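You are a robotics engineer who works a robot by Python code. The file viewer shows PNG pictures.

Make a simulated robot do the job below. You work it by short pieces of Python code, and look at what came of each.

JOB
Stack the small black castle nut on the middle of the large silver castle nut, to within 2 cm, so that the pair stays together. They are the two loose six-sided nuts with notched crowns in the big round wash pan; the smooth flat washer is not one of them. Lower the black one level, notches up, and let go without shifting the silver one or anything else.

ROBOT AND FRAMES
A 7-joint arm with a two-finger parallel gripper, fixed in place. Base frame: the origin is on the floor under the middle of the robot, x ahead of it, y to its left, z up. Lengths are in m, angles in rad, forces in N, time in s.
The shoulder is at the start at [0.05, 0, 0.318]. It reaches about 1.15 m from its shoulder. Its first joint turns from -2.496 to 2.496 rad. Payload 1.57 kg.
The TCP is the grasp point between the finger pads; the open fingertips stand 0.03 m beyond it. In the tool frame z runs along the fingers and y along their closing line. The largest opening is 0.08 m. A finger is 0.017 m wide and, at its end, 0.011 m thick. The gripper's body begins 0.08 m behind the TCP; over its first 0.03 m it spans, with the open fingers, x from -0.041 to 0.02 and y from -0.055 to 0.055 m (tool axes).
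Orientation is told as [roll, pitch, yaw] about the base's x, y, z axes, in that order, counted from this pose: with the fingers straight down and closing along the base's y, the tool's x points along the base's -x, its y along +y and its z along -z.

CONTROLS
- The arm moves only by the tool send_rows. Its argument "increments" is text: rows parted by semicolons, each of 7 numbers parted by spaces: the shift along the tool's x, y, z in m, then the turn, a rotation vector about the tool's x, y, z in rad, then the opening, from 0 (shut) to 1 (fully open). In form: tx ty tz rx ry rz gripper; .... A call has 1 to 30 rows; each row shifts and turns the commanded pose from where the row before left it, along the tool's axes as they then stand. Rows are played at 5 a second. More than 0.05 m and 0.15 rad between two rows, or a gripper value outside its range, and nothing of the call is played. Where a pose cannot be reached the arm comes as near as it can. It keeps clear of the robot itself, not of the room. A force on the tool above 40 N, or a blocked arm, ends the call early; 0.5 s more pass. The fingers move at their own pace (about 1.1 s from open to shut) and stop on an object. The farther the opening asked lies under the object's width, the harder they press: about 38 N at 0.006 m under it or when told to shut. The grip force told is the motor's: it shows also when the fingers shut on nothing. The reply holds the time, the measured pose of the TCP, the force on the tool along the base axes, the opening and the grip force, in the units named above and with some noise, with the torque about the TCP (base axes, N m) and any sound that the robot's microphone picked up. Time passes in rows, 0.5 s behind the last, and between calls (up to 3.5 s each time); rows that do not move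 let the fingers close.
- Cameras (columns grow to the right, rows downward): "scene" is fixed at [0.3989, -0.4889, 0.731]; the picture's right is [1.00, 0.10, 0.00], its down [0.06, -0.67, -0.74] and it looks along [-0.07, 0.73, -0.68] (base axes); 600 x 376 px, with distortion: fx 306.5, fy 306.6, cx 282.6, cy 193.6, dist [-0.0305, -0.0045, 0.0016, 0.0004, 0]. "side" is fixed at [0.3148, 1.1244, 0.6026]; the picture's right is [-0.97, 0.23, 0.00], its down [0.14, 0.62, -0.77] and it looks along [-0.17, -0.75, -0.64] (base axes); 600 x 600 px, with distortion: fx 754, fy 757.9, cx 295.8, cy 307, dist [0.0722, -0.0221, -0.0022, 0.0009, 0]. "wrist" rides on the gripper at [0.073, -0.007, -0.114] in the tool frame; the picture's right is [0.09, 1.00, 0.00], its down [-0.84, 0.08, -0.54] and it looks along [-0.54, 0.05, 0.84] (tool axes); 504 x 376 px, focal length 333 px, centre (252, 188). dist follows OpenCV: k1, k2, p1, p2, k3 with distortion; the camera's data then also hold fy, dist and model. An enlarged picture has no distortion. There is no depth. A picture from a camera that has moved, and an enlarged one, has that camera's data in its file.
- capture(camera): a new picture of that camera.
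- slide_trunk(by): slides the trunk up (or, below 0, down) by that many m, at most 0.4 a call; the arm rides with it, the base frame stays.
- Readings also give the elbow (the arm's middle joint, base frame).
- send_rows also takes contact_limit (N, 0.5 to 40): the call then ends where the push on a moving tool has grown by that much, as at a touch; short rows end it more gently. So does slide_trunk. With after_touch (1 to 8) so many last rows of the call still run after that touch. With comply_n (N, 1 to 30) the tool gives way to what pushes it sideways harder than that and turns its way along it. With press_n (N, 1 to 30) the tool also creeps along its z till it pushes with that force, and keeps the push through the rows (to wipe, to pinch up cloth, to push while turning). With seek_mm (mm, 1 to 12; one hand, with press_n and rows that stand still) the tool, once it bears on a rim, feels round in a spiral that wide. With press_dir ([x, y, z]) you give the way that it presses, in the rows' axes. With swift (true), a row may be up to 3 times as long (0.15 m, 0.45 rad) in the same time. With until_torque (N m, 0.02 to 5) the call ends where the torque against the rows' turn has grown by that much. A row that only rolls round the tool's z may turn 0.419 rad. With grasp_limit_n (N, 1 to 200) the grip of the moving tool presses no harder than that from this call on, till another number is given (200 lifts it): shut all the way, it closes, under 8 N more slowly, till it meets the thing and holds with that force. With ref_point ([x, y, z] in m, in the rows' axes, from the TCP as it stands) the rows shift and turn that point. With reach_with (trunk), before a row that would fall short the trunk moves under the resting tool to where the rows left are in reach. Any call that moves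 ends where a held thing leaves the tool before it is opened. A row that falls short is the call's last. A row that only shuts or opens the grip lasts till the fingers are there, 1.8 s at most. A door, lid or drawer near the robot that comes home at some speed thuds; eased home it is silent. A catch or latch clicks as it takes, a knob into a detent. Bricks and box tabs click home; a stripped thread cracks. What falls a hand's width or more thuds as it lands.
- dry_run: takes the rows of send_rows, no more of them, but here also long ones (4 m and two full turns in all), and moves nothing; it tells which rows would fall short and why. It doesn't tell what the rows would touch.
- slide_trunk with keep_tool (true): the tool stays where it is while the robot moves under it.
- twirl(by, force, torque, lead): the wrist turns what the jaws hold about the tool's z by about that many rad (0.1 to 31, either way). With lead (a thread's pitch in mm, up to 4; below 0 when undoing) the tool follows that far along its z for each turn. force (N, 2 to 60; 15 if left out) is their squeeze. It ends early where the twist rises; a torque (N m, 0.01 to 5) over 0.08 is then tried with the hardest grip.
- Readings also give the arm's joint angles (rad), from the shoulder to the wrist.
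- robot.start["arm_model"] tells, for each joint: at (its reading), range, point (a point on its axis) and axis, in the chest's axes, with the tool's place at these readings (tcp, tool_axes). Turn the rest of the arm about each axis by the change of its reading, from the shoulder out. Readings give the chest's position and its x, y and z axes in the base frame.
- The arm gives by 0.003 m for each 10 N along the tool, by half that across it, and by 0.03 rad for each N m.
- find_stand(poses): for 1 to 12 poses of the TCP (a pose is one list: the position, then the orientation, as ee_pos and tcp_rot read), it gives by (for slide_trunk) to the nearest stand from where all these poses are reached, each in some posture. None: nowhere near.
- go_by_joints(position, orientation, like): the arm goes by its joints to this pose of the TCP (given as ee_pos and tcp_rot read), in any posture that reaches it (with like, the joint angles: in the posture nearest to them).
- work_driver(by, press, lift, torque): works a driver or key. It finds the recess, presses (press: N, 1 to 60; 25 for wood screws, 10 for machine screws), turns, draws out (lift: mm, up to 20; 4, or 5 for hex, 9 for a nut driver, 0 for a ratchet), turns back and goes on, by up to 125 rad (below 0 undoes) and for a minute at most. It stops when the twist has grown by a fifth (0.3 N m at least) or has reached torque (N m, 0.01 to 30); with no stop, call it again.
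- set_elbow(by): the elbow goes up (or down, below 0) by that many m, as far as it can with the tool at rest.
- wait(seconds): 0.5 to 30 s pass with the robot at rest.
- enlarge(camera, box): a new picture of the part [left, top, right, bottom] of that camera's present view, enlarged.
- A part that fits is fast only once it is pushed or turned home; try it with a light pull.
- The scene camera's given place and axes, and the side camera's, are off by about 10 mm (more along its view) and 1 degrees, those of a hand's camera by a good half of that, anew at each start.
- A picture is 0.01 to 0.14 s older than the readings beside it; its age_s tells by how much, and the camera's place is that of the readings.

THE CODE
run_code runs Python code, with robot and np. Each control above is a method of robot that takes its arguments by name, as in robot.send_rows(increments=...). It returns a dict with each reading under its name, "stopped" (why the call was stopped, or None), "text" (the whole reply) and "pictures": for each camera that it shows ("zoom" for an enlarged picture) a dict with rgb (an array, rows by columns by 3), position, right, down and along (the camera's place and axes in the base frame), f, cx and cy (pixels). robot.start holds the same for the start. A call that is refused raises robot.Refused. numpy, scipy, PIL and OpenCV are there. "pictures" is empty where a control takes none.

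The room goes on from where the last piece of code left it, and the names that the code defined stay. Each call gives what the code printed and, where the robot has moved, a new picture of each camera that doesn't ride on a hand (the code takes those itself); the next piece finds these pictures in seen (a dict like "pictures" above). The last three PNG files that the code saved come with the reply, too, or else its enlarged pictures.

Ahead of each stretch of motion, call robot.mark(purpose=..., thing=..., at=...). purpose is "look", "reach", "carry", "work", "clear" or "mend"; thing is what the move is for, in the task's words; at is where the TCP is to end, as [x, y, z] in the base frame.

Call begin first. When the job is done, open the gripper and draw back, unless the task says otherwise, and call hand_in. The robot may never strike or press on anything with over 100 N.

Request:
begin()

```text
The code runs in /workdir/runs/start0.
t: 0.0
ee_pos: [0.0047, 0.6517, 0.2746]
tcp_rot: [-0.002, 0.001, 0.002]
force: [0.2, -0.6, 0.4]
ft_torque: [0.01, 0.0, 0.0]
width: 0.0802
gripper_force: 0.1
joint angles: [-1.415, 0.321, -0.18, 0.251, 0.222, 0.384, 1.623]
elbow: [0.015, 0.4483, 0.6643]
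trunk travel left (down, up): [-0.038, 0.172]
chest position: [-0.0013, 0.001, 0.4026]
chest axes: [[1.0, 0.0002, 0.0008], [-0.0002, 1.0, -0.0045], [-0.0008, 0.0045, 1.0]]
at 0 s; pictures: scene, side
```

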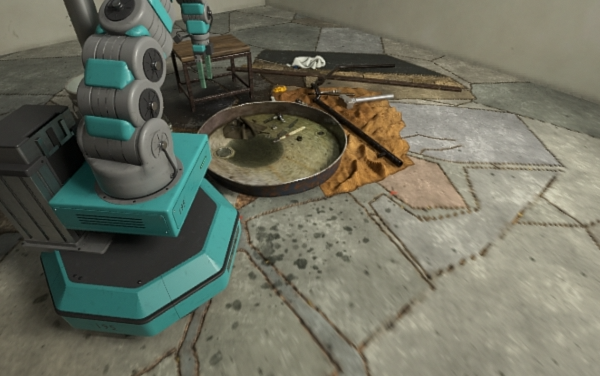

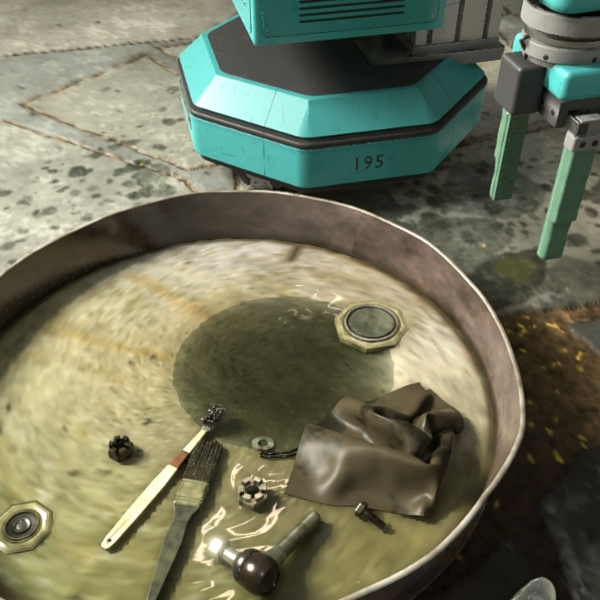

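```python
from PIL import Image
print(robot.start.keys())
print(robot.start['arm_model'])
for k,v in robot.start['pictures'].items():
    print(k,{a:b for a,b in v.items() if a!='rgb'})
z1=robot.enlarge(camera='side',box=[80,400,180,500])
z2=robot.enlarge(camera='side',box=[205,430,305,530])
z3=robot.enlarge(camera='scene',box=[220,95,320,160])
for i,z in enumerate([z1,z2,z3]):
    p=z['pictures']['zoom']
    print({a:b for a,b in p.items() if a!='rgb'},p['rgb'].shape)
    Image.fromarray(p['rgb']).save(f'z{i}.png')
```

```text
dict_keys(['stopped', 'text', 't', 'ee_pos', 'tcp_rot', 'force', 'ft_torque', 'width', 'gripper_force', 'joint angles', 'elbow', 'trunk travel left (down, up)', 'chest position', 'chest axes', 'pictures', 'arm_model'])
{'at': [-1.41633, 0.32044, -0.1789, 0.25133, 0.22131, 0.38362, 1.62246], 'range': [[-2.46091, 2.46091], [-0.41888, 0.64577], [-0.62832, 0.62832], [-0.29671, 0.64577], [-2.86234, 2.86234], [-0.68068, 0.68068], [-3.00197, 3.00197]], 'point': [[0.0503, -0.0014, -0.0848], [0.0605, 0.0625, 0.1265], [0.066, 0.1798, 0.2088], [0.0163, 0.4462, 0.2645], [0.0129, 0.5121, 0.2356], [0.0057, 0.6476, 0.0924], [0.0056, 0.648, 0.0324]], 'axis': [[-0.0008, 0.0045, -1.0], [-2.9643, 0.4617, 0.0045], [0.1749, 1.1387, -1.6349], [-3.8794, -0.555, -0.8015], [-0.0481, 0.915, -0.4006], [-2.9959, -0.1567, 0.0022], [-0.0011, 0.0075, -1.0]], 'slides': [False, False, False, False, False, False, False], 'tcp': [0.0054, 0.6492, -0.1226], 'tool_axes': [[-1.0, -0.0005, 0.0011], [-0.0005, 1.0, 0.0075], [-0.0011, 0.0075, -1.0]]}
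scene {'position': array([ 0.3989, -0.4889,  0.731 ]), 'right': array([0.9954, 0.0961, 0.    ]), 'down': array([ 0.0649, -0.6723, -0.7374]), 'along': array([-0.0708,  0.734 , -0.6755]), 'f': 306.5, 'cx': 282.6, 'cy': 193.6, 'fy': 306.6, 'dist': array([-0.0305, -0.0045,  0.0016,  0.0004,  0.    ]), 'model': 'radial', 'age_s': 0.035}
wrist {'position': array([-0.068 ,  0.6446,  0.3878]), 'right': array([-0.0936,  0.9956, -0.0013]), 'down': array([0.8368, 0.0794, 0.5417]), 'along': array([ 0.5395,  0.0497, -0.8406]), 'f': 332.8, 'cx': 252.0, 'cy': 188.0, 'age_s': 0.034}
side {'position': array([0.3148, 1.1244, 0.6026]), 'right': array([-0.9742,  0.2255,  0.    ]), 'down': array([ 0.1447,  0.625 , -0.7671]), 'along': array([-0.173 , -0.7473, -0.6415]), 'f': 754.0, 'cx': 295.8, 'cy': 307.0, 'fy': 757.9, 'dist': array([ 0.0722, -0.0221, -0.0022,  0.0009,  0.    ]), 'model': 'radial', 'age_s': 0.026}
{'position': array([0.3148, 1.1244, 0.6026]), 'right': array([-0.9742,  0.2255,  0.    ]), 'down': array([ 0.1447,  0.625 , -0.7671]), 'along': array([-0.173 , -0.7473, -0.6415]), 'f': 4556.9, 'cx': 1297.0, 'cy': -556.5, 'age_s': 0.026} (600, 600, 3)
{'position': array([0.3148, 1.1244, 0.6026]), 'right': array([-0.9742,  0.2255,  0.    ]), 'down': array([ 0.1447,  0.625 , -0.7671]), 'along': array([-0.173 , -0.7473, -0.6415]), 'f': 4531.1, 'cx': 544.6, 'cy': -731.0, 'age_s': 0.026} (600, 600, 3)
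{'position': array([ 0.3989, -0.4889,  0.731 ]), 'right': array([0.9954, 0.0961, 0.    ]), 'down': array([ 0.0649, -0.6723, -0.7374]), 'along': array([-0.0708,  0.734 , -0.6755]), 'f': 1760.3, 'cx': 372.7, 'cy': 569.7, 'age_s': 0.035} (377, 600, 3)
at 0 s; pictures: z0.png, z1.png, z2.png
```

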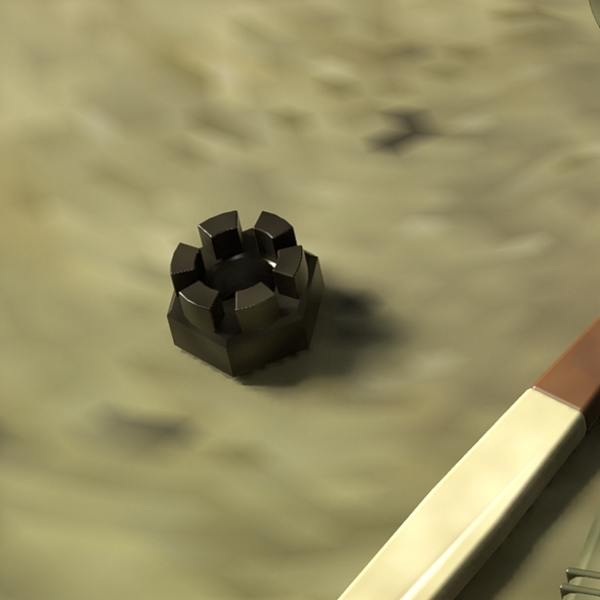

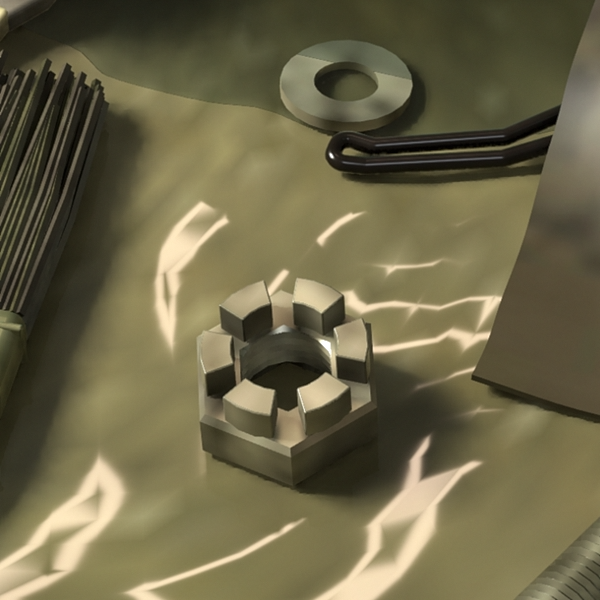

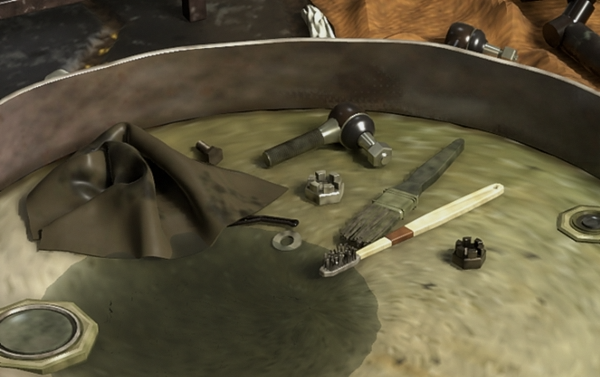

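```python
def ray(p,u,v):
    d=p['along']+p['right']*(u-p['cx'])/p['f']+p['down']*(v-p['cy'])/p.get('fy',p['f'])
    return np.array(p['position']),d/np.linalg.norm(d)
def tri(rs):
    A=np.zeros((3,3));b=np.zeros(3)
    for o,d in rs:
        M=np.eye(3)-np.outer(d,d);A+=M;b+=M@o
    x=np.linalg.solve(A,b)
    return x,[np.linalg.norm(np.cross(x-o,d)) for o,d in rs]
def onz(r,z):
    o,d=r;return o+d*(z-o[2])/d[2]
def proj(p,X):
    d=np.asarray(X)-p['position']
    return np.stack([p['cx']+p['f']*(d@p['right'])/(d@p['along']),p['cy']+p.get('fy',p['f'])*(d@p['down'])/(d@p['along'])],-1)
P1,P2,P3=[z['pictures']['zoom'] for z in (z1,z2,z3)]
print('black top',tri([ray(P1,238,260),ray(P3,469,243)]))
print('silver top',tri([ray(P2,284,346),ray(P3,323.5,178)]))
print('washer',tri([ray(P2,346,81),ray(P3,287,240)]))
z4=robot.enlarge(camera='scene',box=[264,113,310,148])
P4=z4['pictures']['zoom'];Image.fromarray(P4['rgb']).save('z4.png')
print({a:b for a,b in P4.items() if a!='rgb'})
w=robot.capture(camera='wrist')['pictures']['wrist']
Image.fromarray(w['rgb']).save('w.png')
```

```text
black top (array([0.36734133, 0.62497073, 0.03703631]), [np.float64(0.00504550490896879), np.float64(0.0050455049089688795)])
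silver top (array([0.25196188, 0.70406919, 0.03775748]), [np.float64(0.006201721369812598), np.float64(0.0062017213698125784)])
washer (array([0.23098118, 0.64098862, 0.02023009]), [np.float64(0.00574906841010583), np.float64(0.005749068410105915)])
{'position': array([ 0.3989, -0.4889,  0.731 ]), 'right': array([0.9954, 0.0961, 0.    ]), 'down': array([ 0.0649, -0.6723, -0.7374]), 'along': array([-0.0708,  0.734 , -0.6755]), 'f': 3279.6, 'cx': 252.7, 'cy': 865.0, 'age_s': 0.035}
at 0 s; pictures: z4.png, w.png
```

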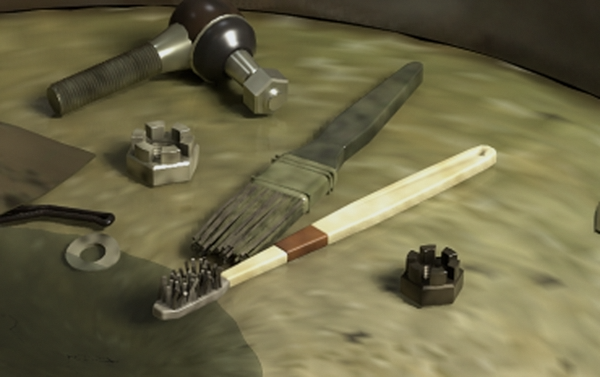

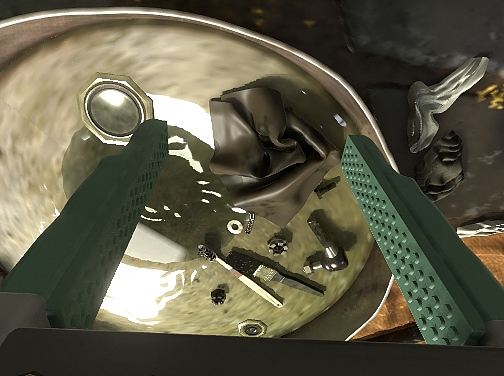

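```python
W1=robot.enlarge(camera='wrist',box=[188,266,250,328])['pictures']['zoom']
W2=robot.enlarge(camera='wrist',box=[222,200,302,270])['pictures']['zoom']
for n,p in (('a',W1),('b',W2)):
    print({a:b for a,b in p.items() if a!='rgb'},p['rgb'].shape)
    Image.fromarray(p['rgb']).save(n+'.png')
```

```text
{'position': array([-0.068 ,  0.6446,  0.3878]), 'right': array([-0.0936,  0.9956, -0.0013]), 'down': array([0.8368, 0.0794, 0.5417]), 'along': array([ 0.5395,  0.0497, -0.8406]), 'f': 2018.1, 'cx': 452.1, 'cy': -473.0, 'age_s': 0.034} (376, 504, 3)
{'position': array([-0.068 ,  0.6446,  0.3878]), 'right': array([-0.0936,  0.9956, -0.0013]), 'down': array([0.8368, 0.0794, 0.5417]), 'along': array([ 0.5395,  0.0497, -0.8406]), 'f': 1787.5, 'cx': 198.3, 'cy': -64.5, 'age_s': 0.034} (376, 504, 3)
at 0 s; pictures: a.png, b.png
```

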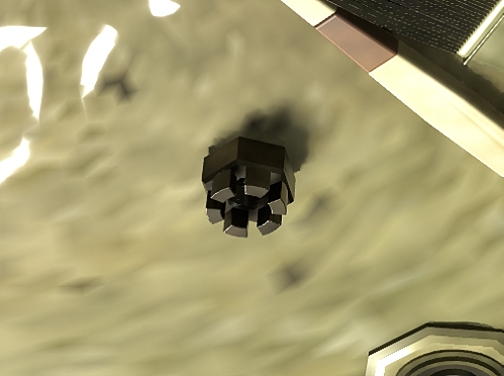

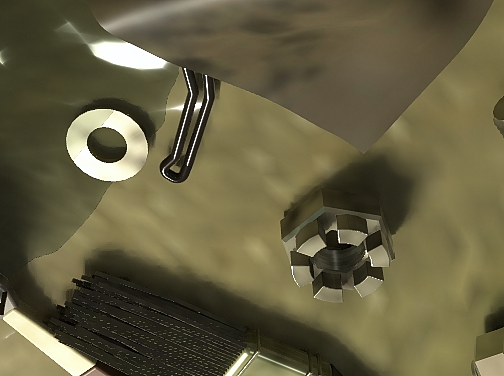

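```python
rb=[ray(P1,238,259),ray(P4,434,257),ray(W1,246,211)]
rs=[ray(P2,284,346),ray(P4,162,137),ray(W2,338,265)]
rw=[ray(P2,346,81),ray(P4,93,251),ray(W2,107,145)]
for n,r in (('b',rb),('s',rs),('w',rw)):
    print(n,tri(r)); print('  side+wrist',tri([r[0],r[2]])); print('  scene+wrist',tri([r[1],r[2]]))
for z in (0.01,0.02):
    pts=[onz(ray(P1,*q),z) for q in [(174,344),(234,377),(308,347),(325,287)]]
    print(np.round(pts,4),[ (round(np.linalg.norm(pts[i+1]-pts[i]),4), round(np.degrees(np.arctan2(*(pts[i+1]-pts[i])[[1,0]])),1)) for i in range(3)])
    pts=[onz(ray(P2,*q),z) for q in [(204,451),(294,486),(376,437)]]
    print(np.round(pts,4),[ (round(np.linalg.norm(pts[i+1]-pts[i]),4), round(np.degrees(np.arctan2(*(pts[i+1]-pts[i])[[1,0]])),1)) for i in range(2)])
```

```text
b (array([0.36858654, 0.62833961, 0.03921437]), [np.float64(0.003676405606553942), np.float64(0.006986445517115719), np.float64(0.004484156718834249)])
  side+wrist (array([0.37130301, 0.63072311, 0.04227151]), [np.float64(0.0010431515365294805), np.float64(0.001043151536529526)])
  scene+wrist (array([0.36606706, 0.62897843, 0.03917205]), [np.float64(0.005462154279829613), np.float64(0.005462154279829418)])
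s (array([0.25268864, 0.70766795, 0.03891065]), [np.float64(0.005863947190090208), np.float64(0.007355490071825076), np.float64(0.004058648483167283)])
  side+wrist (array([0.25684974, 0.70963935, 0.04026621]), [np.float64(0.0028160506471200395), np.float64(0.002816050647120312)])
  scene+wrist (array([0.24884559, 0.70859933, 0.03945743]), [np.float64(0.004886300905311407), np.float64(0.004886300905311344)])
w (array([0.23184159, 0.64490233, 0.02165888]), [np.float64(0.0053595448687794945), np.float64(0.00741285628098653), np.float64(0.004147108958847617)])
  side+wrist (array([0.2359051 , 0.64685228, 0.02297853]), [np.float64(0.0023912147630894003), np.float64(0.002391214763089194)])
  scene+wrist (array([0.22835298, 0.64603421, 0.02215543]), [np.float64(0.005137571696281677), np.float64(0.00513757169628159)])
[[0.3863 0.6168 0.01  ]
 [0.3771 0.6259 0.01  ]
 [0.3649 0.6224 0.01  ]
 [0.3614 0.6103 0.01  ]] [(np.float64(0.013), np.float64(135.5)), (np.float64(0.0126), np.float64(-163.9)), (np.float64(0.0126), np.float64(-106.4))]
[[0.2711 0.7011 0.01  ]
 [0.2587 0.7105 0.01  ]
 [0.2446 0.7046 0.01  ]] [(np.float64(0.0156), np.float64(142.7)), (np.float64(0.0153), np.float64(-157.0))]
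[[0.3851 0.6253 0.02  ]
 [0.376  0.6343 0.02  ]
 [0.3641 0.6308 0.02  ]
 [0.3606 0.619  0.02  ]] [(np.float64(0.0127), np.float64(135.5)), (np.float64(0.0124), np.float64(-163.9)), (np.float64(0.0124), np.float64(-106.4))]
[[0.2719 0.7082 0.02  ]
 [0.2596 0.7175 0.02  ]
 [0.2458 0.7116 0.02  ]] [(np.float64(0.0154), np.float64(142.7)), (np.float64(0.0151), np.float64(-157.0))]
at 0 s; pictures: none, as the robot has not moved
```

```python
from scipy.spatial.transform import Rotation as Rot
R0=np.diag([-1.,1,-1])
def Rof(rpy): return Rot.from_euler('xyz',rpy).as_matrix()@R0
def rows_from(p0,R_0,poses):
    out=[];p=np.array(p0,float);R=R_0
    for q,Rq,g in poses:
        t=R.T@(np.array(q)-p); r=Rot.from_matrix(R.T@Rq).as_rotvec()
        out.append(' '.join(f'{x:.5f}' for x in [*t,*r,g])); p=np.array(q,float);R=Rq
    return '; '.join(out)
def ease(n): 
    s=np.arange(1,n+1)/n; return 0.5-0.5*np.cos(np.pi*s)
st=robot.start
p0=np.array(st['ee_pos']);rp0=np.array(st['tcp_rot'])
yaw=np.radians(15)
Rg=Rof([0,0,yaw])
print(robot.dry_run(increments=rows_from(p0,Rof(rp0),[([0.370,0.630,0.12],Rg,0.55),([0.370,0.630,0.052],Rg,0.55),([0.370,0.630,0.11],Rg,0.2),([0.255,0.709,0.11],Rg,0.2),([0.255,0.709,0.07],Rg,0.2),([0.255,0.709,0.22],Rg,0.5)]))['text'])
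F1=robot.enlarge(camera='wrist',box=[110,100,200,170])['pictures']['zoom']
F2=robot.enlarge(camera='wrist',box=[315,115,405,185])['pictures']['zoom']
for n,p in (('a',F1),('b',F2)):
    print({a:b for a,b in p.items() if a!='rgb'},p['rgb'].shape)
    Image.fromarray(p['rgb']).resize((1008,752),Image.LANCZOS).save(n+'.png')
Rs=Rof(rp0)
for s,p in ((-1,F1),(1,F2)):
    print([np.round(2*proj(p,p0+Rs@np.array([x,s*y,0.03])),0) for x,y in ((0.0085,0.0401),(-0.0085,0.0401),(0.0085,0.0511))])
```

```text
every row is in reach
{'position': array([-0.068 ,  0.6446,  0.3878]), 'right': array([-0.0936,  0.9956, -0.0013]), 'down': array([0.8368, 0.0794, 0.5417]), 'along': array([ 0.5395,  0.0497, -0.8406]), 'f': 1787.5, 'cx': 773.0, 'cy': 472.7, 'age_s': 0.034} (376, 504, 3)
{'position': array([-0.068 ,  0.6446,  0.3878]), 'right': array([-0.0936,  0.9956, -0.0013]), 'down': array([0.8368, 0.0794, 0.5417]), 'along': array([ 0.5395,  0.0497, -0.8406]), 'f': 1787.5, 'cx': -328.1, 'cy': 392.1, 'age_s': 0.034} (376, 504, 3)
[array([642., 330.]), array([659., 678.]), array([383., 308.])]
[array([278., 324.]), array([193., 655.]), array([522., 345.])]
at 0 s; pictures: scene, side, a.png, b.png
```

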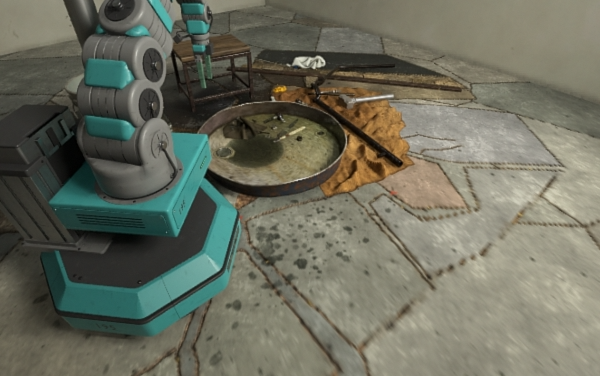

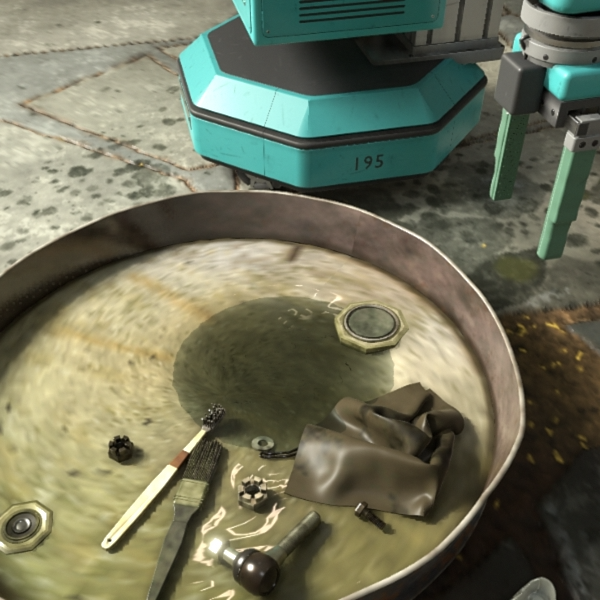

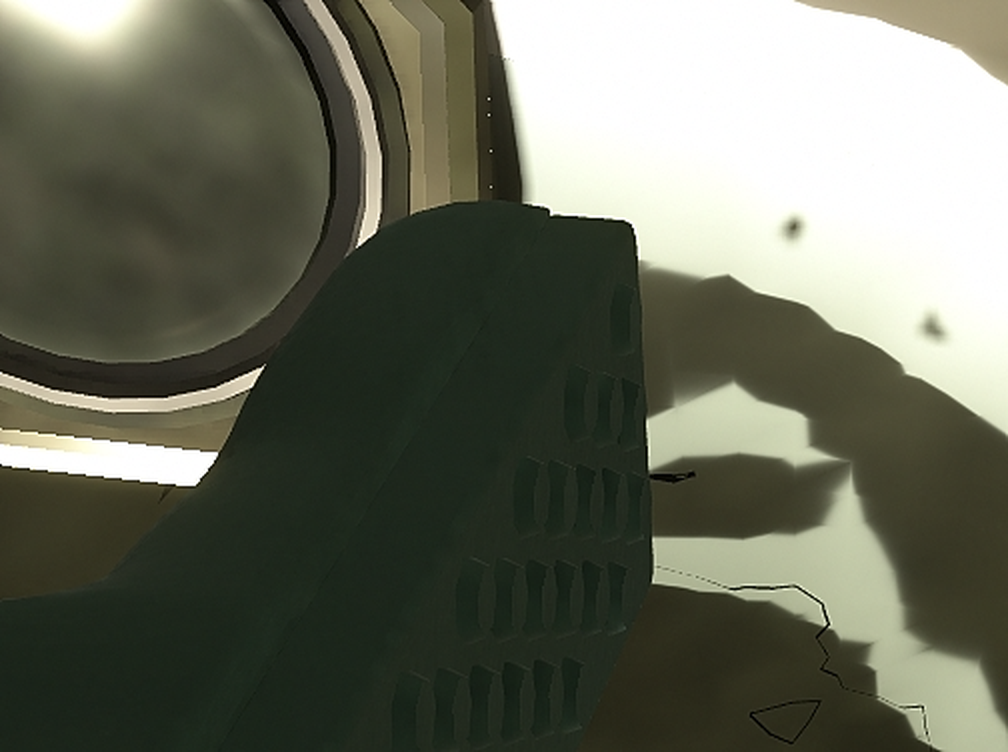

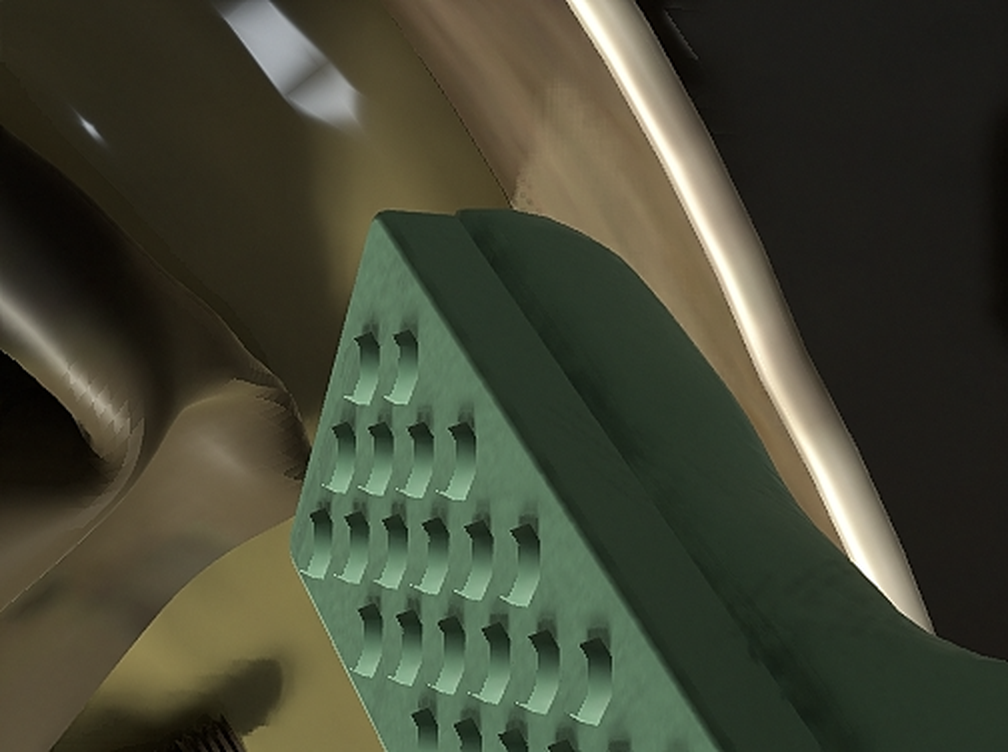

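```python
S1=robot.enlarge(camera='side',box=[475,170,575,270])['pictures']['zoom']
S2=robot.enlarge(camera='scene',box=[175,55,235,95])['pictures']['zoom']
for n,p in (('a',S1),('b',S2)):
    print({a:b for a,b in p.items() if a!='rgb'},p['rgb'].shape)
    im=Image.fromarray(p['rgb']);im.resize((im.width*2,im.height*2),Image.LANCZOS).save(n+'.png')
    for s in (-1,1):
        print([np.round(2*proj(p,p0+Rs@np.array([x,s*y,0.03])),0) for x,y in ((0.0085,0.0401),(-0.0085,0.0401),(0.0085,0.0511),(-0.0085,0.0511))])
```

```text
{'position': array([0.3148, 1.1244, 0.6026]), 'right': array([-0.9742,  0.2255,  0.    ]), 'down': array([ 0.1447,  0.625 , -0.7671]), 'along': array([-0.173 , -0.7473, -0.6415]), 'f': 4571.8, 'cx': -1076.8, 'cy': 819.6, 'age_s': 0.026} (600, 600, 3)
[array([511., 379.]), array([295., 407.]), array([445., 301.]), array([232., 329.])]
[array([1048., 1010.]), array([ 813., 1044.]), array([1129., 1106.]), array([ 892., 1142.])]
{'position': array([ 0.3989, -0.4889,  0.731 ]), 'right': array([0.9954, 0.0961, 0.    ]), 'down': array([ 0.0649, -0.6723, -0.7374]), 'along': array([-0.0708,  0.734 , -0.6755]), 'f': 2789.4, 'cx': 1013.8, 'cy': 1278.6, 'age_s': 0.035} (377, 600, 3)
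[array([614., 606.]), array([694., 609.]), array([600., 628.]), array([680., 631.])]
[array([717., 455.]), array([793., 458.]), array([730., 435.]), array([806., 438.])]
at 0 s; pictures: a.png, b.png
```

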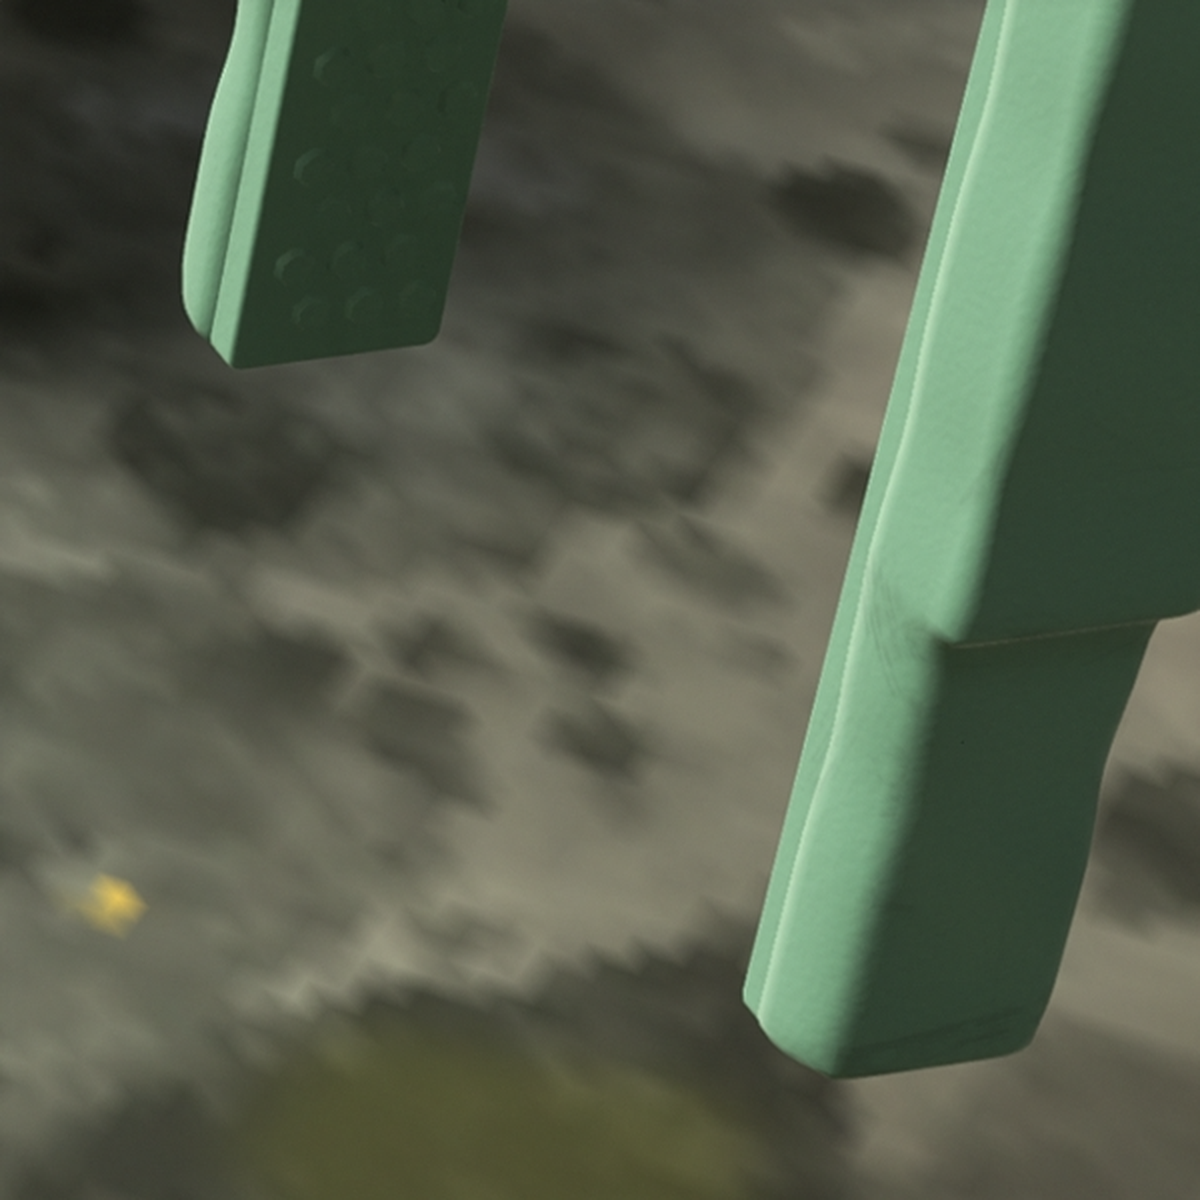

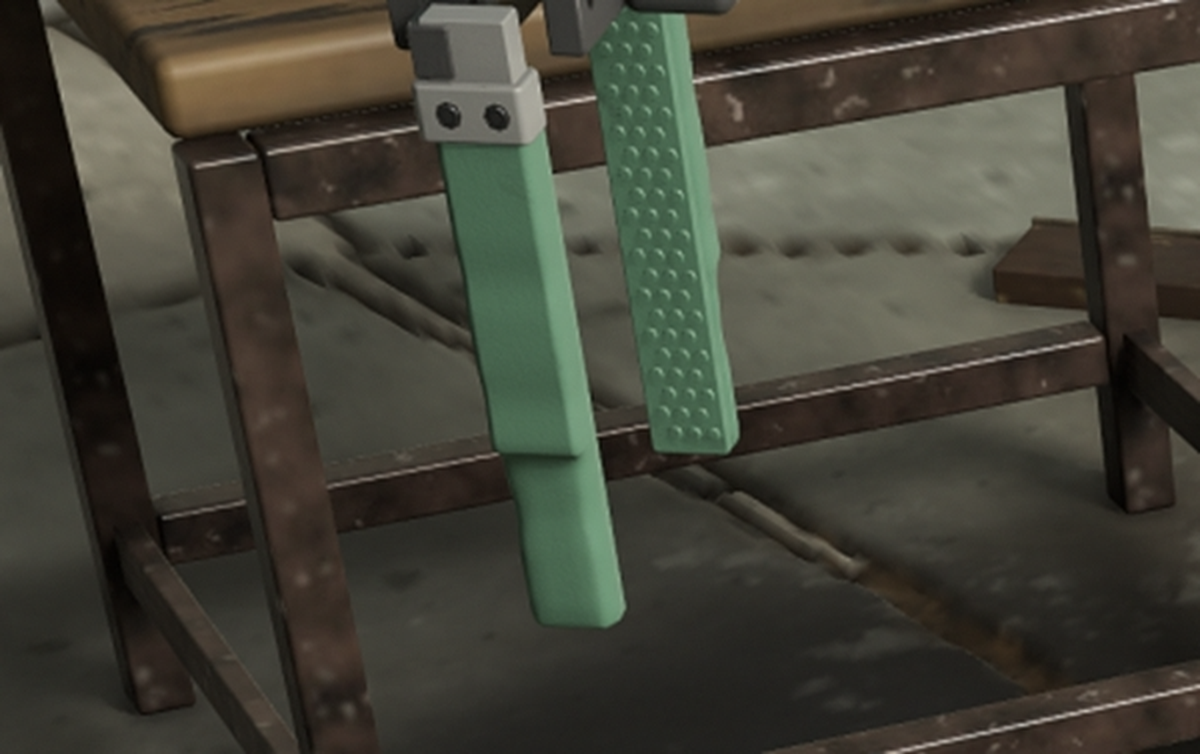

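```python
from scipy.optimize import least_squares
CI={'side':0,'scene':1,'wrist':2}
def corr(p,c):
    A=np.stack([p['right'],p['down'],p['along']],1)
    q=dict(p);q['position']=p['position']+A@c[:3]
    B=A@Rot.from_rotvec(c[3:]).as_matrix()
    q['right'],q['down'],q['along']=B.T
    return q
obs=[] # cam,pic,uv,target,sigma_m
def tip(st,sx,sy): return ('tip',np.array(st['ee_pos']),Rof(st['tcp_rot']),st['width'],sx,sy)
def add(cam,p,uv,t,s=0.0005,sc=1): obs.append((cam,{a:b for a,b in p.items() if a!='rgb'},np.array(uv,float)/sc,t,s))
add('wrist',F1,(635,219),tip(st,1,-1),0.0003,2);add('wrist',F1,(654,580),tip(st,-1,-1),0.0003,2)
add('wrist',F2,(377,210),tip(st,1,1),0.0003,2);add('wrist',F2,(289,554),tip(st,-1,1),0.0003,2)
add('side',S1,(439,343),tip(st,1,-1),0.0007,2);add('side',S1,(232,370),tip(st,-1,-1),0.0007,2);add('side',S1,(741,1001),tip(st,-1,1),0.0007,2)
add('scene',S2,(654,452),tip(st,1,1),0.0007,2);add('scene',S2,(729,455),tip(st,-1,1),0.0007,2);add('scene',S2,(627,609),tip(st,-1,-1),0.0007,2)
add('side',P1,(238,259),'b');add('scene',P4,(434,257),'b',0.0008);add('wrist',W1,(246,211),'b',0.001)
add('side',P2,(284,346),'s');add('scene',P4,(162,137),'s',0.0008);add('wrist',W2,(338,265),'s',0.001)
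add('side',P2,(346,81),'w');add('scene',P4,(93,251),'w',0.0008);add('wrist',W2,(107,145),'w',0.001)
init={'b':[0.37,0.63,0.04],'s':[0.255,0.709,0.04],'w':[0.233,0.645,0.022]}
def BA(verbose=True):
    names=list(init)
    def res(x):
        C=x[:18].reshape(3,6);hw=x[18];X=dict(zip(names,x[19:].reshape(-1,3)))
        r=[]
        for cam,p,uv,t,s in obs:
            q=corr(p,C[CI[cam]])
            P=X[t] if isinstance(t,str) else t[1]+t[2]@np.array([t[4]*hw,t[5]*t[3]/2,0.03])
            r+=list((proj(q,P)-uv)/q['f']*((P-q['position'])@q['along'])/s)
        for i,k in enumerate((1,1,0.6)):
            r+=list(C[i]/(k*np.array([0.006,0.006,0.01,0.011,0.011,0.011])))
        r.append((hw-0.0085)/0.0004)
        return np.array(r)
    x0=np.r_[np.zeros(18),0.0085,np.ravel([init[n] for n in names])]
    so=least_squares(res,x0,x_scale=0.001)
    sd=np.sqrt(np.diag(np.linalg.inv(so.jac.T@so.jac)))
    C=so.x[:18].reshape(3,6);X=dict(zip(names,so.x[19:].reshape(-1,3)))
    if verbose:
        print(np.round(C,4),so.x[18],so.cost);print(np.round(so.fun[:2*len(obs)],1))
        for i,n in enumerate(names):print(n,np.round(X[n],4),np.round(sd[19+3*i:22+3*i],4))
    return C,X
C,X=BA()
```

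```text
[[ 0.0028  0.0002 -0.0096 -0.0029 -0.0018  0.0083]
 [ 0.0013 -0.0023  0.006   0.0002  0.0087  0.0001]
 [-0.0021  0.004   0.0088  0.0032 -0.0002  0.0064]] 0.00823184241695528 5.295802729190125
[ 0.  -0.3  0.1  0.   0.1  0.1 -0.3  0.3  0.1  0.1  0.1  0.4  0.  -0.3
 -0.   0.1 -0.2  0.2  0.2 -0.3 -0.4  0.2 -0.5 -0.3 -0.4 -0.2  0.2 -0.2
  0.4  0.3  0.4  0.1 -0.  -0.1  0.1  0.   0.2 -0.2]
b [0.3746 0.6283 0.0372] [0.0024 0.0021 0.0025]
s [0.2592 0.7092 0.0367] [0.0018 0.0017 0.0021]
w [0.2378 0.6467 0.0199] [0.0017 0.0017 0.0021]
at 0 s; pictures: none, as the robot has not moved
```

```python
tgt=np.array([0.3746,0.6283,0.100])
robot.mark(purpose='reach',thing='small black castle nut',at=[0.3746,0.6283,0.051])
n=15;poses=[]
c1=np.array([0.33,0.631,0.22])
for s in ease(n):
    q=(1-s)**2*p0+2*s*(1-s)*c1+s*s*tgt
    poses.append((q,Rof(rp0*(1-s)+s*np.array([0,0,yaw])),1-0.45*s))
print(max(np.linalg.norm(poses[i+1][0]-poses[i][0]) for i in range(n-1)))
if max(np.linalg.norm(poses[i+1][0]-poses[i][0]) for i in range(n-1))>0.049:
    n=18;poses=[((1-s)**2*p0+2*s*(1-s)*c1+s*s*tgt,Rof(rp0*(1-s)+s*np.array([0,0,yaw])),1-0.45*s) for s in ease(n)]
r1=robot.send_rows(increments=rows_from(p0,Rof(rp0),poses))
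print(r1['text'])
c=robot.capture(camera='wrist');print(c['text'])
w1=c['pictures']['wrist'];Image.fromarray(w1['rgb']).resize((1008,752),Image.LANCZOS).save('w.png')
```

```text
0.04837263456954596
t: 4.2
ee_pos: [0.376, 0.6286, 0.1005]
tcp_rot: [-0.002, -0.001, 0.265]
force: [0.1, 0.1, -0.3]
ft_torque: [0.0, 0.02, -0.01]
width: 0.0445
gripper_force: 0.2
joint angles: [-1.012, 0.473, -0.059, 0.162, 0.017, 0.356, 0.857]
elbow: [0.2876, 0.4533, 0.506]
joints allow a turn about the tool's z of: [2.269, -4.014]
trunk travel left (down, up): [-0.038, 0.172]
chest position: [0.0005, 0.0015, 0.4017]
chest axes: [[1.0, 0.0, -0.0012], [0.0, 1.0, -0.0045], [0.0012, 0.0045, 1.0]]
taken
at 4 s; pictures: scene, side, w.png
```

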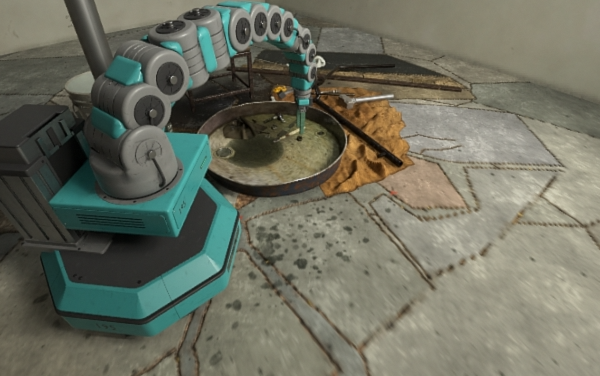

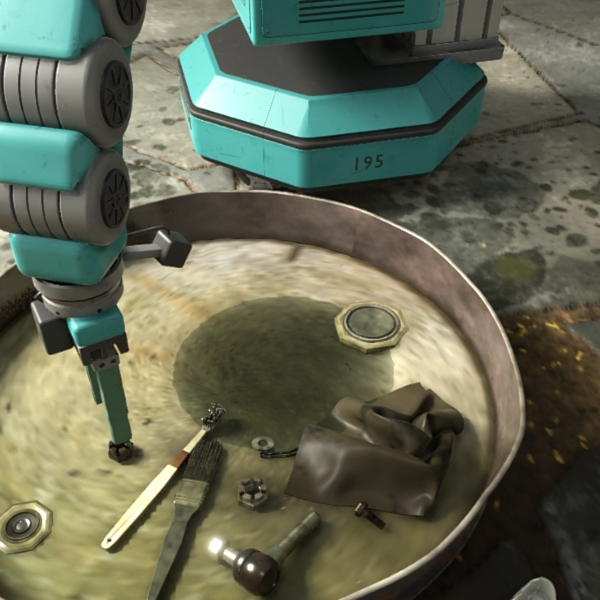

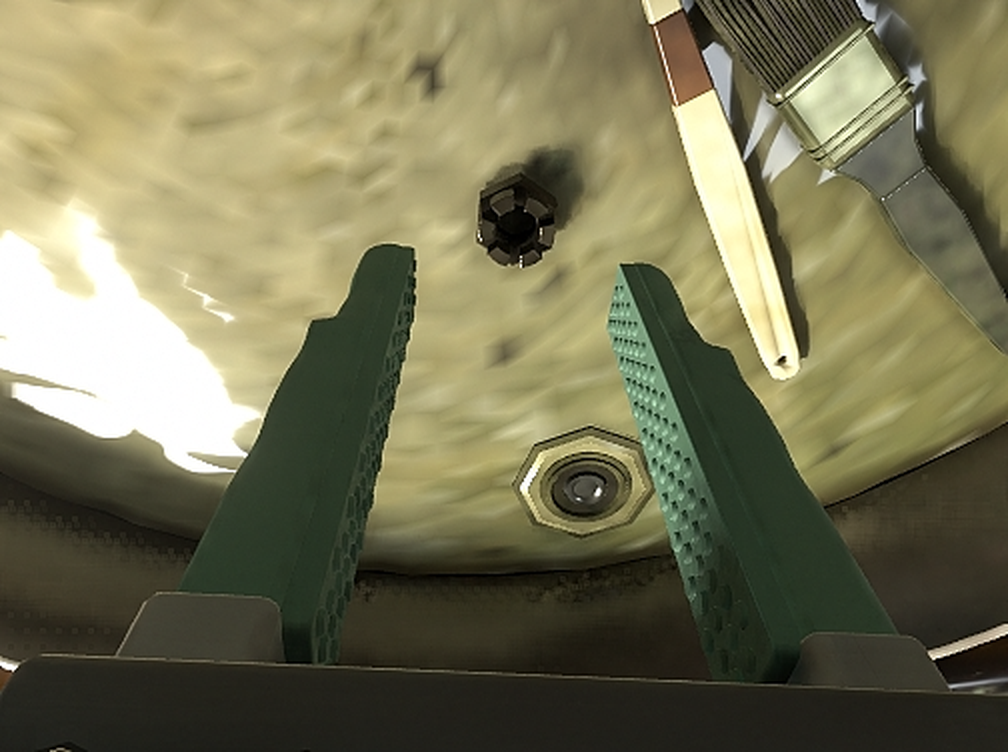

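```python
def zoom(cam,box,name,sc=2,gam=0.7):
    r=robot.enlarge(camera=cam,box=box);p=r['pictures']['zoom']
    im=Image.fromarray((255*(p['rgb']/255.)**gam).astype(np.uint8));im.resize((im.width*sc,im.height*sc),Image.LANCZOS).save(name+'.png')
    return p
H1=zoom('wrist',[195,75,325,172],'a')
H2=zoom('side',[70,375,170,475],'b')
H3=zoom('scene',[275,113,325,146],'c')
for cam,p in (('wrist',H1),('side',H2),('scene',H3)):
    q=corr(p,C[CI[cam]]);print(cam,p['position'],'b',2*proj(q,X['b']))
    for sx in (1,-1):
        for sy in (-1,1):
            print(sx,sy,np.round(2*proj(q,np.array(r1['ee_pos'])+Rof(r1['tcp_rot'])@np.array([sx*.0082,sy*r1['width']/2,.03]))))
```

```text
wrist [0.3069 0.6015 0.2144] b [496.81161797 320.40190004]
1 -1 [128. 386.]
1 1 [899. 446.]
-1 -1 [122. 642.]
-1 1 [851. 695.]
side [0.3148 1.1244 0.6026] b [594.0707884  818.16425208]
1 -1 [520. 324.]
1 1 [703. 700.]
-1 -1 [321. 397.]
-1 1 [496. 780.]
scene [ 0.3989 -0.4889  0.731 ] b [585.83298958 543.6276436 ]
1 -1 [584. 453.]
1 1 [532. 327.]
-1 -1 [673. 445.]
-1 1 [619. 319.]
at 4 s; pictures: a.png, b.png, c.png
```

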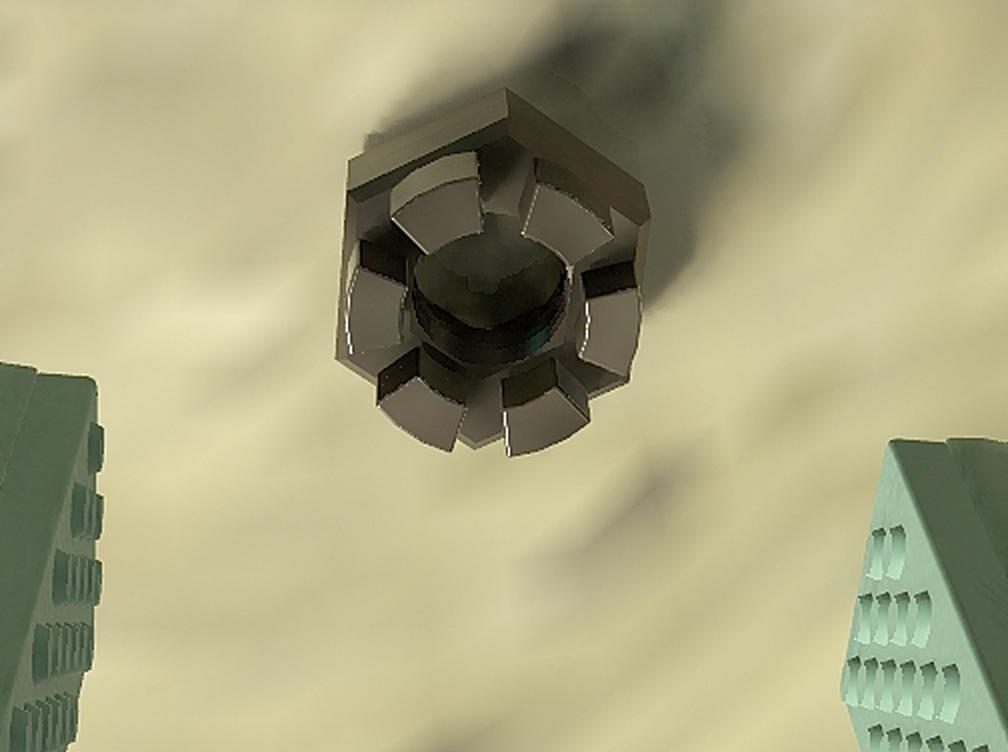

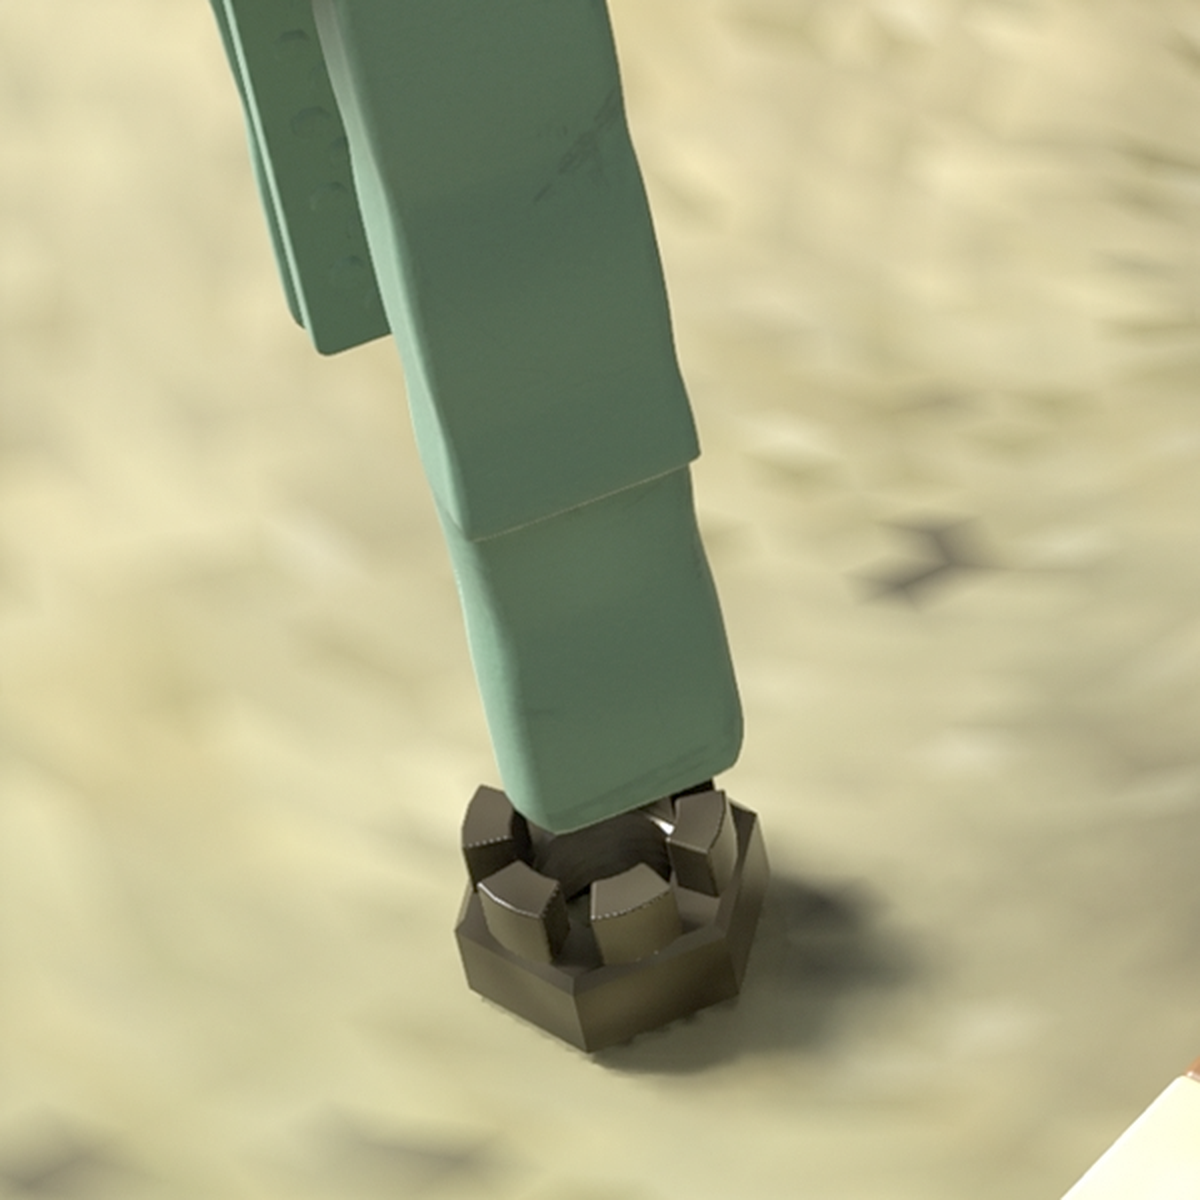

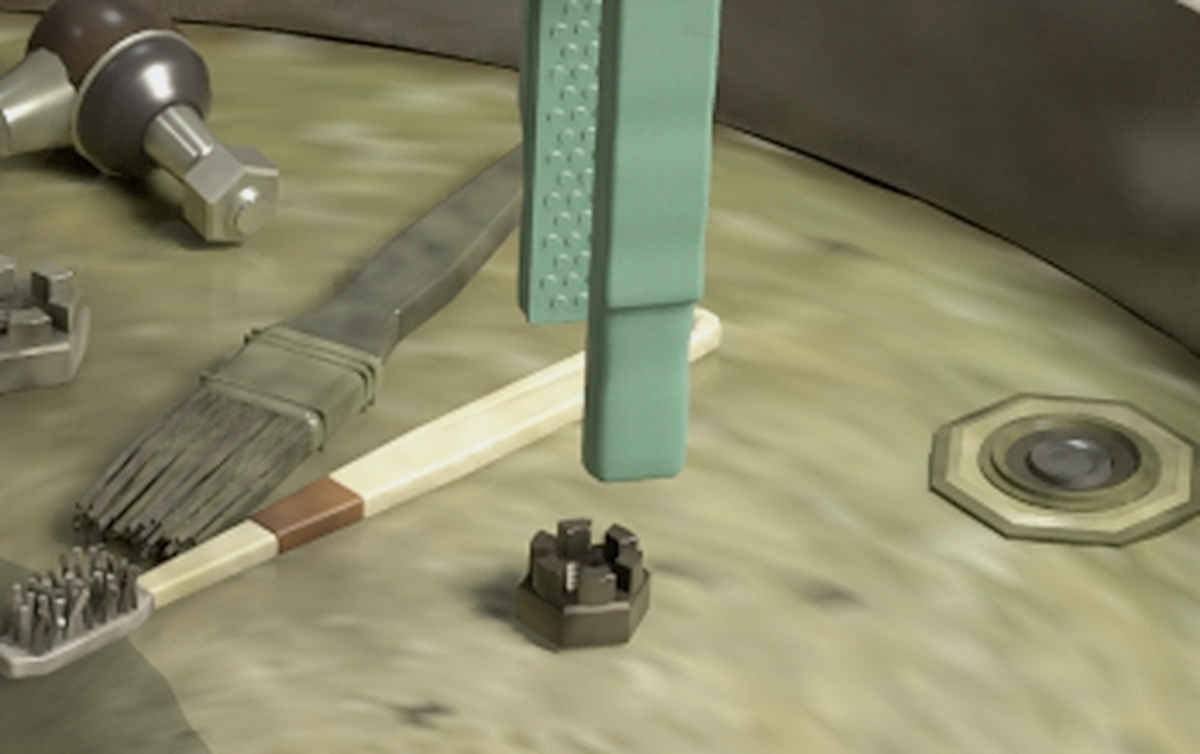

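```python
add('wrist',H1,(97,377),tip(r1,1,-1),0.0003,2);add('wrist',H1,(890,438),tip(r1,1,1),0.0003,2);add('wrist',H1,(840,697),tip(r1,-1,1),0.0003,2)
add('side',H2,(318,358),tip(r1,-1,-1),0.0007,2)
add('scene',H3,(529,324),tip(r1,1,1),0.0007,2)
add('wrist',H1,(493,317),'b',0.0004,2)
init.update({'b1':[0.362,0.625,0.02],'b2':[0.366,0.637,0.02],'b3':[0.372,0.616,0.02],'h2':[0.366,0.637,0.03],'cap':[0.47,0.68,0.02],'tb':[0.33,0.66,0.025]})
add('wrist',H1,(506,88),'b1',0.0004,2);add('side',H2,(770,873),'b1',0.0004,2);add('scene',H3,(516,616),'b1',0.0008,2)
add('wrist',H1,(643,184),'b2',0.0004,2);add('side',H2,(738,992),'b2',0.0004,2)
add('wrist',H1,(349,160),'b3',0.0004,2);add('scene',H3,(559,649),'b3',0.0008,2)
add('wrist',H1,(650,216),'h2',0.0004,2);add('side',H2,(731,934),'h2',0.0004,2)
del init['cap'],init['tb']
def BA(verbose=True):
    names=list(init)
    def res(x):
        C=x[:18].reshape(3,6);hw,po=x[18:20];X=dict(zip(names,x[20:].reshape(-1,3)))
        r=[]
        for cam,p,uv,t,s in obs:
            q=corr(p,C[CI[cam]])
            if isinstance(t,str):P=X[t]
            elif t[0]=='tip':P=t[1]+t[2]@np.array([t[4]*hw,t[5]*(t[3]/2+po),0.03])
            else:P=t[1]+t[2]@X[t[0]]
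            r+=list((proj(q,P)-uv)/q['f']*((P-q['position'])@q['along'])/s)
        for i,k in enumerate((1,1,0.6)):
            r+=list(C[i]/(k*np.array([0.006,0.006,0.01,0.011,0.011,0.011])))
        r+=[(hw-0.0085)/0.0004,(po-0.0005)/0.001]
        return np.array(r)
    x0=np.r_[np.zeros(18),0.0085,0,np.ravel([init[n] for n in names])]
    so=least_squares(res,x0,x_scale=0.001)
    sd=np.sqrt(np.diag(np.linalg.inv(so.jac.T@so.jac)))
    C=so.x[:18].reshape(3,6);X=dict(zip(names,so.x[20:].reshape(-1,3)))
    if verbose:
        print(np.round(C,4),so.x[18:20],so.cost);print(np.round(so.fun[:2*len(obs)],1))
        for i,n in enumerate(names):print(n,np.round(X[n],4),np.round(sd[20+3*i:23+3*i],4))
    return C,X
C,X=BA()
q=corr(H1,C[2])
pts=np.array([onz(ray(q,u/2,v/2),X['h2'][2]) for u,v in [(347,191),(336,358),(650,216),(629,382)]])
print(pts,pts.mean(0),[np.degrees(np.arctan2(*(pts[i+1]-pts[i])[[1,0]])) for i in (0,2)],np.linalg.norm(pts[0]-pts[2]))
```

```text
[[ 0.002   0.0031 -0.0114 -0.0001 -0.0012  0.0036]
 [ 0.0018 -0.0012  0.0041  0.0002  0.0082  0.0016]
 [-0.0017  0.0052  0.0065  0.0081  0.0005  0.0072]] [0.00843508 0.00066463] 21.509647751479488
[-1.8 -0.9 -1.7 -0.  -1.4 -0.6 -1.8  0.2  0.3 -0.1 -0.1  0.1  0.2  0.2
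 -0.2 -0.1  0.1 -0.1  0.2  0.1 -0.1 -0.2 -0.7  0.3 -0.2 -0.6  0.1 -0.2
  0.3  0.3  0.5  0.  -0.  -0.1  0.   0.1  0.3 -0.1  3.1  0.9  1.2  0.9
  1.7 -0.3  0.2  1.2 -0.3 -0.8  0.2  0.6  0.3  0.  -0.1 -0.2  0.   0.4
 -0.1  0.2  0.2  0.   0.  -0.3  0.6 -0.2  0.2 -0.4 -0.4 -0.1]
b [0.3749 0.6288 0.0353] [0.0004 0.0004 0.0008]
s [0.2592 0.7101 0.0354] [0.0006 0.0007 0.0009]
w [0.2377 0.6472 0.0187] [0.0005 0.0007 0.0009]
b1 [0.3628 0.6256 0.0212] [0.0004 0.0004 0.0008]
b2 [0.366  0.6377 0.0212] [0.0004 0.0004 0.001 ]
b3 [0.3717 0.6164 0.021 ] [0.0005 0.0005 0.0012]
h2 [0.3658 0.6377 0.0286] [0.0004 0.0004 0.0009]
[[0.37170732 0.61647569 0.02855104]
 [0.38394609 0.61979354 0.02855104]
 [0.36595128 0.6376842  0.02855104]
 [0.37823228 0.64106428 0.02855104]] [0.37495924 0.62875443 0.02855104] [np.float64(15.167977784533644), np.float64(15.388437428732502)] 0.021975731703580928
at 4 s; pictures: none, as the robot has not moved
```

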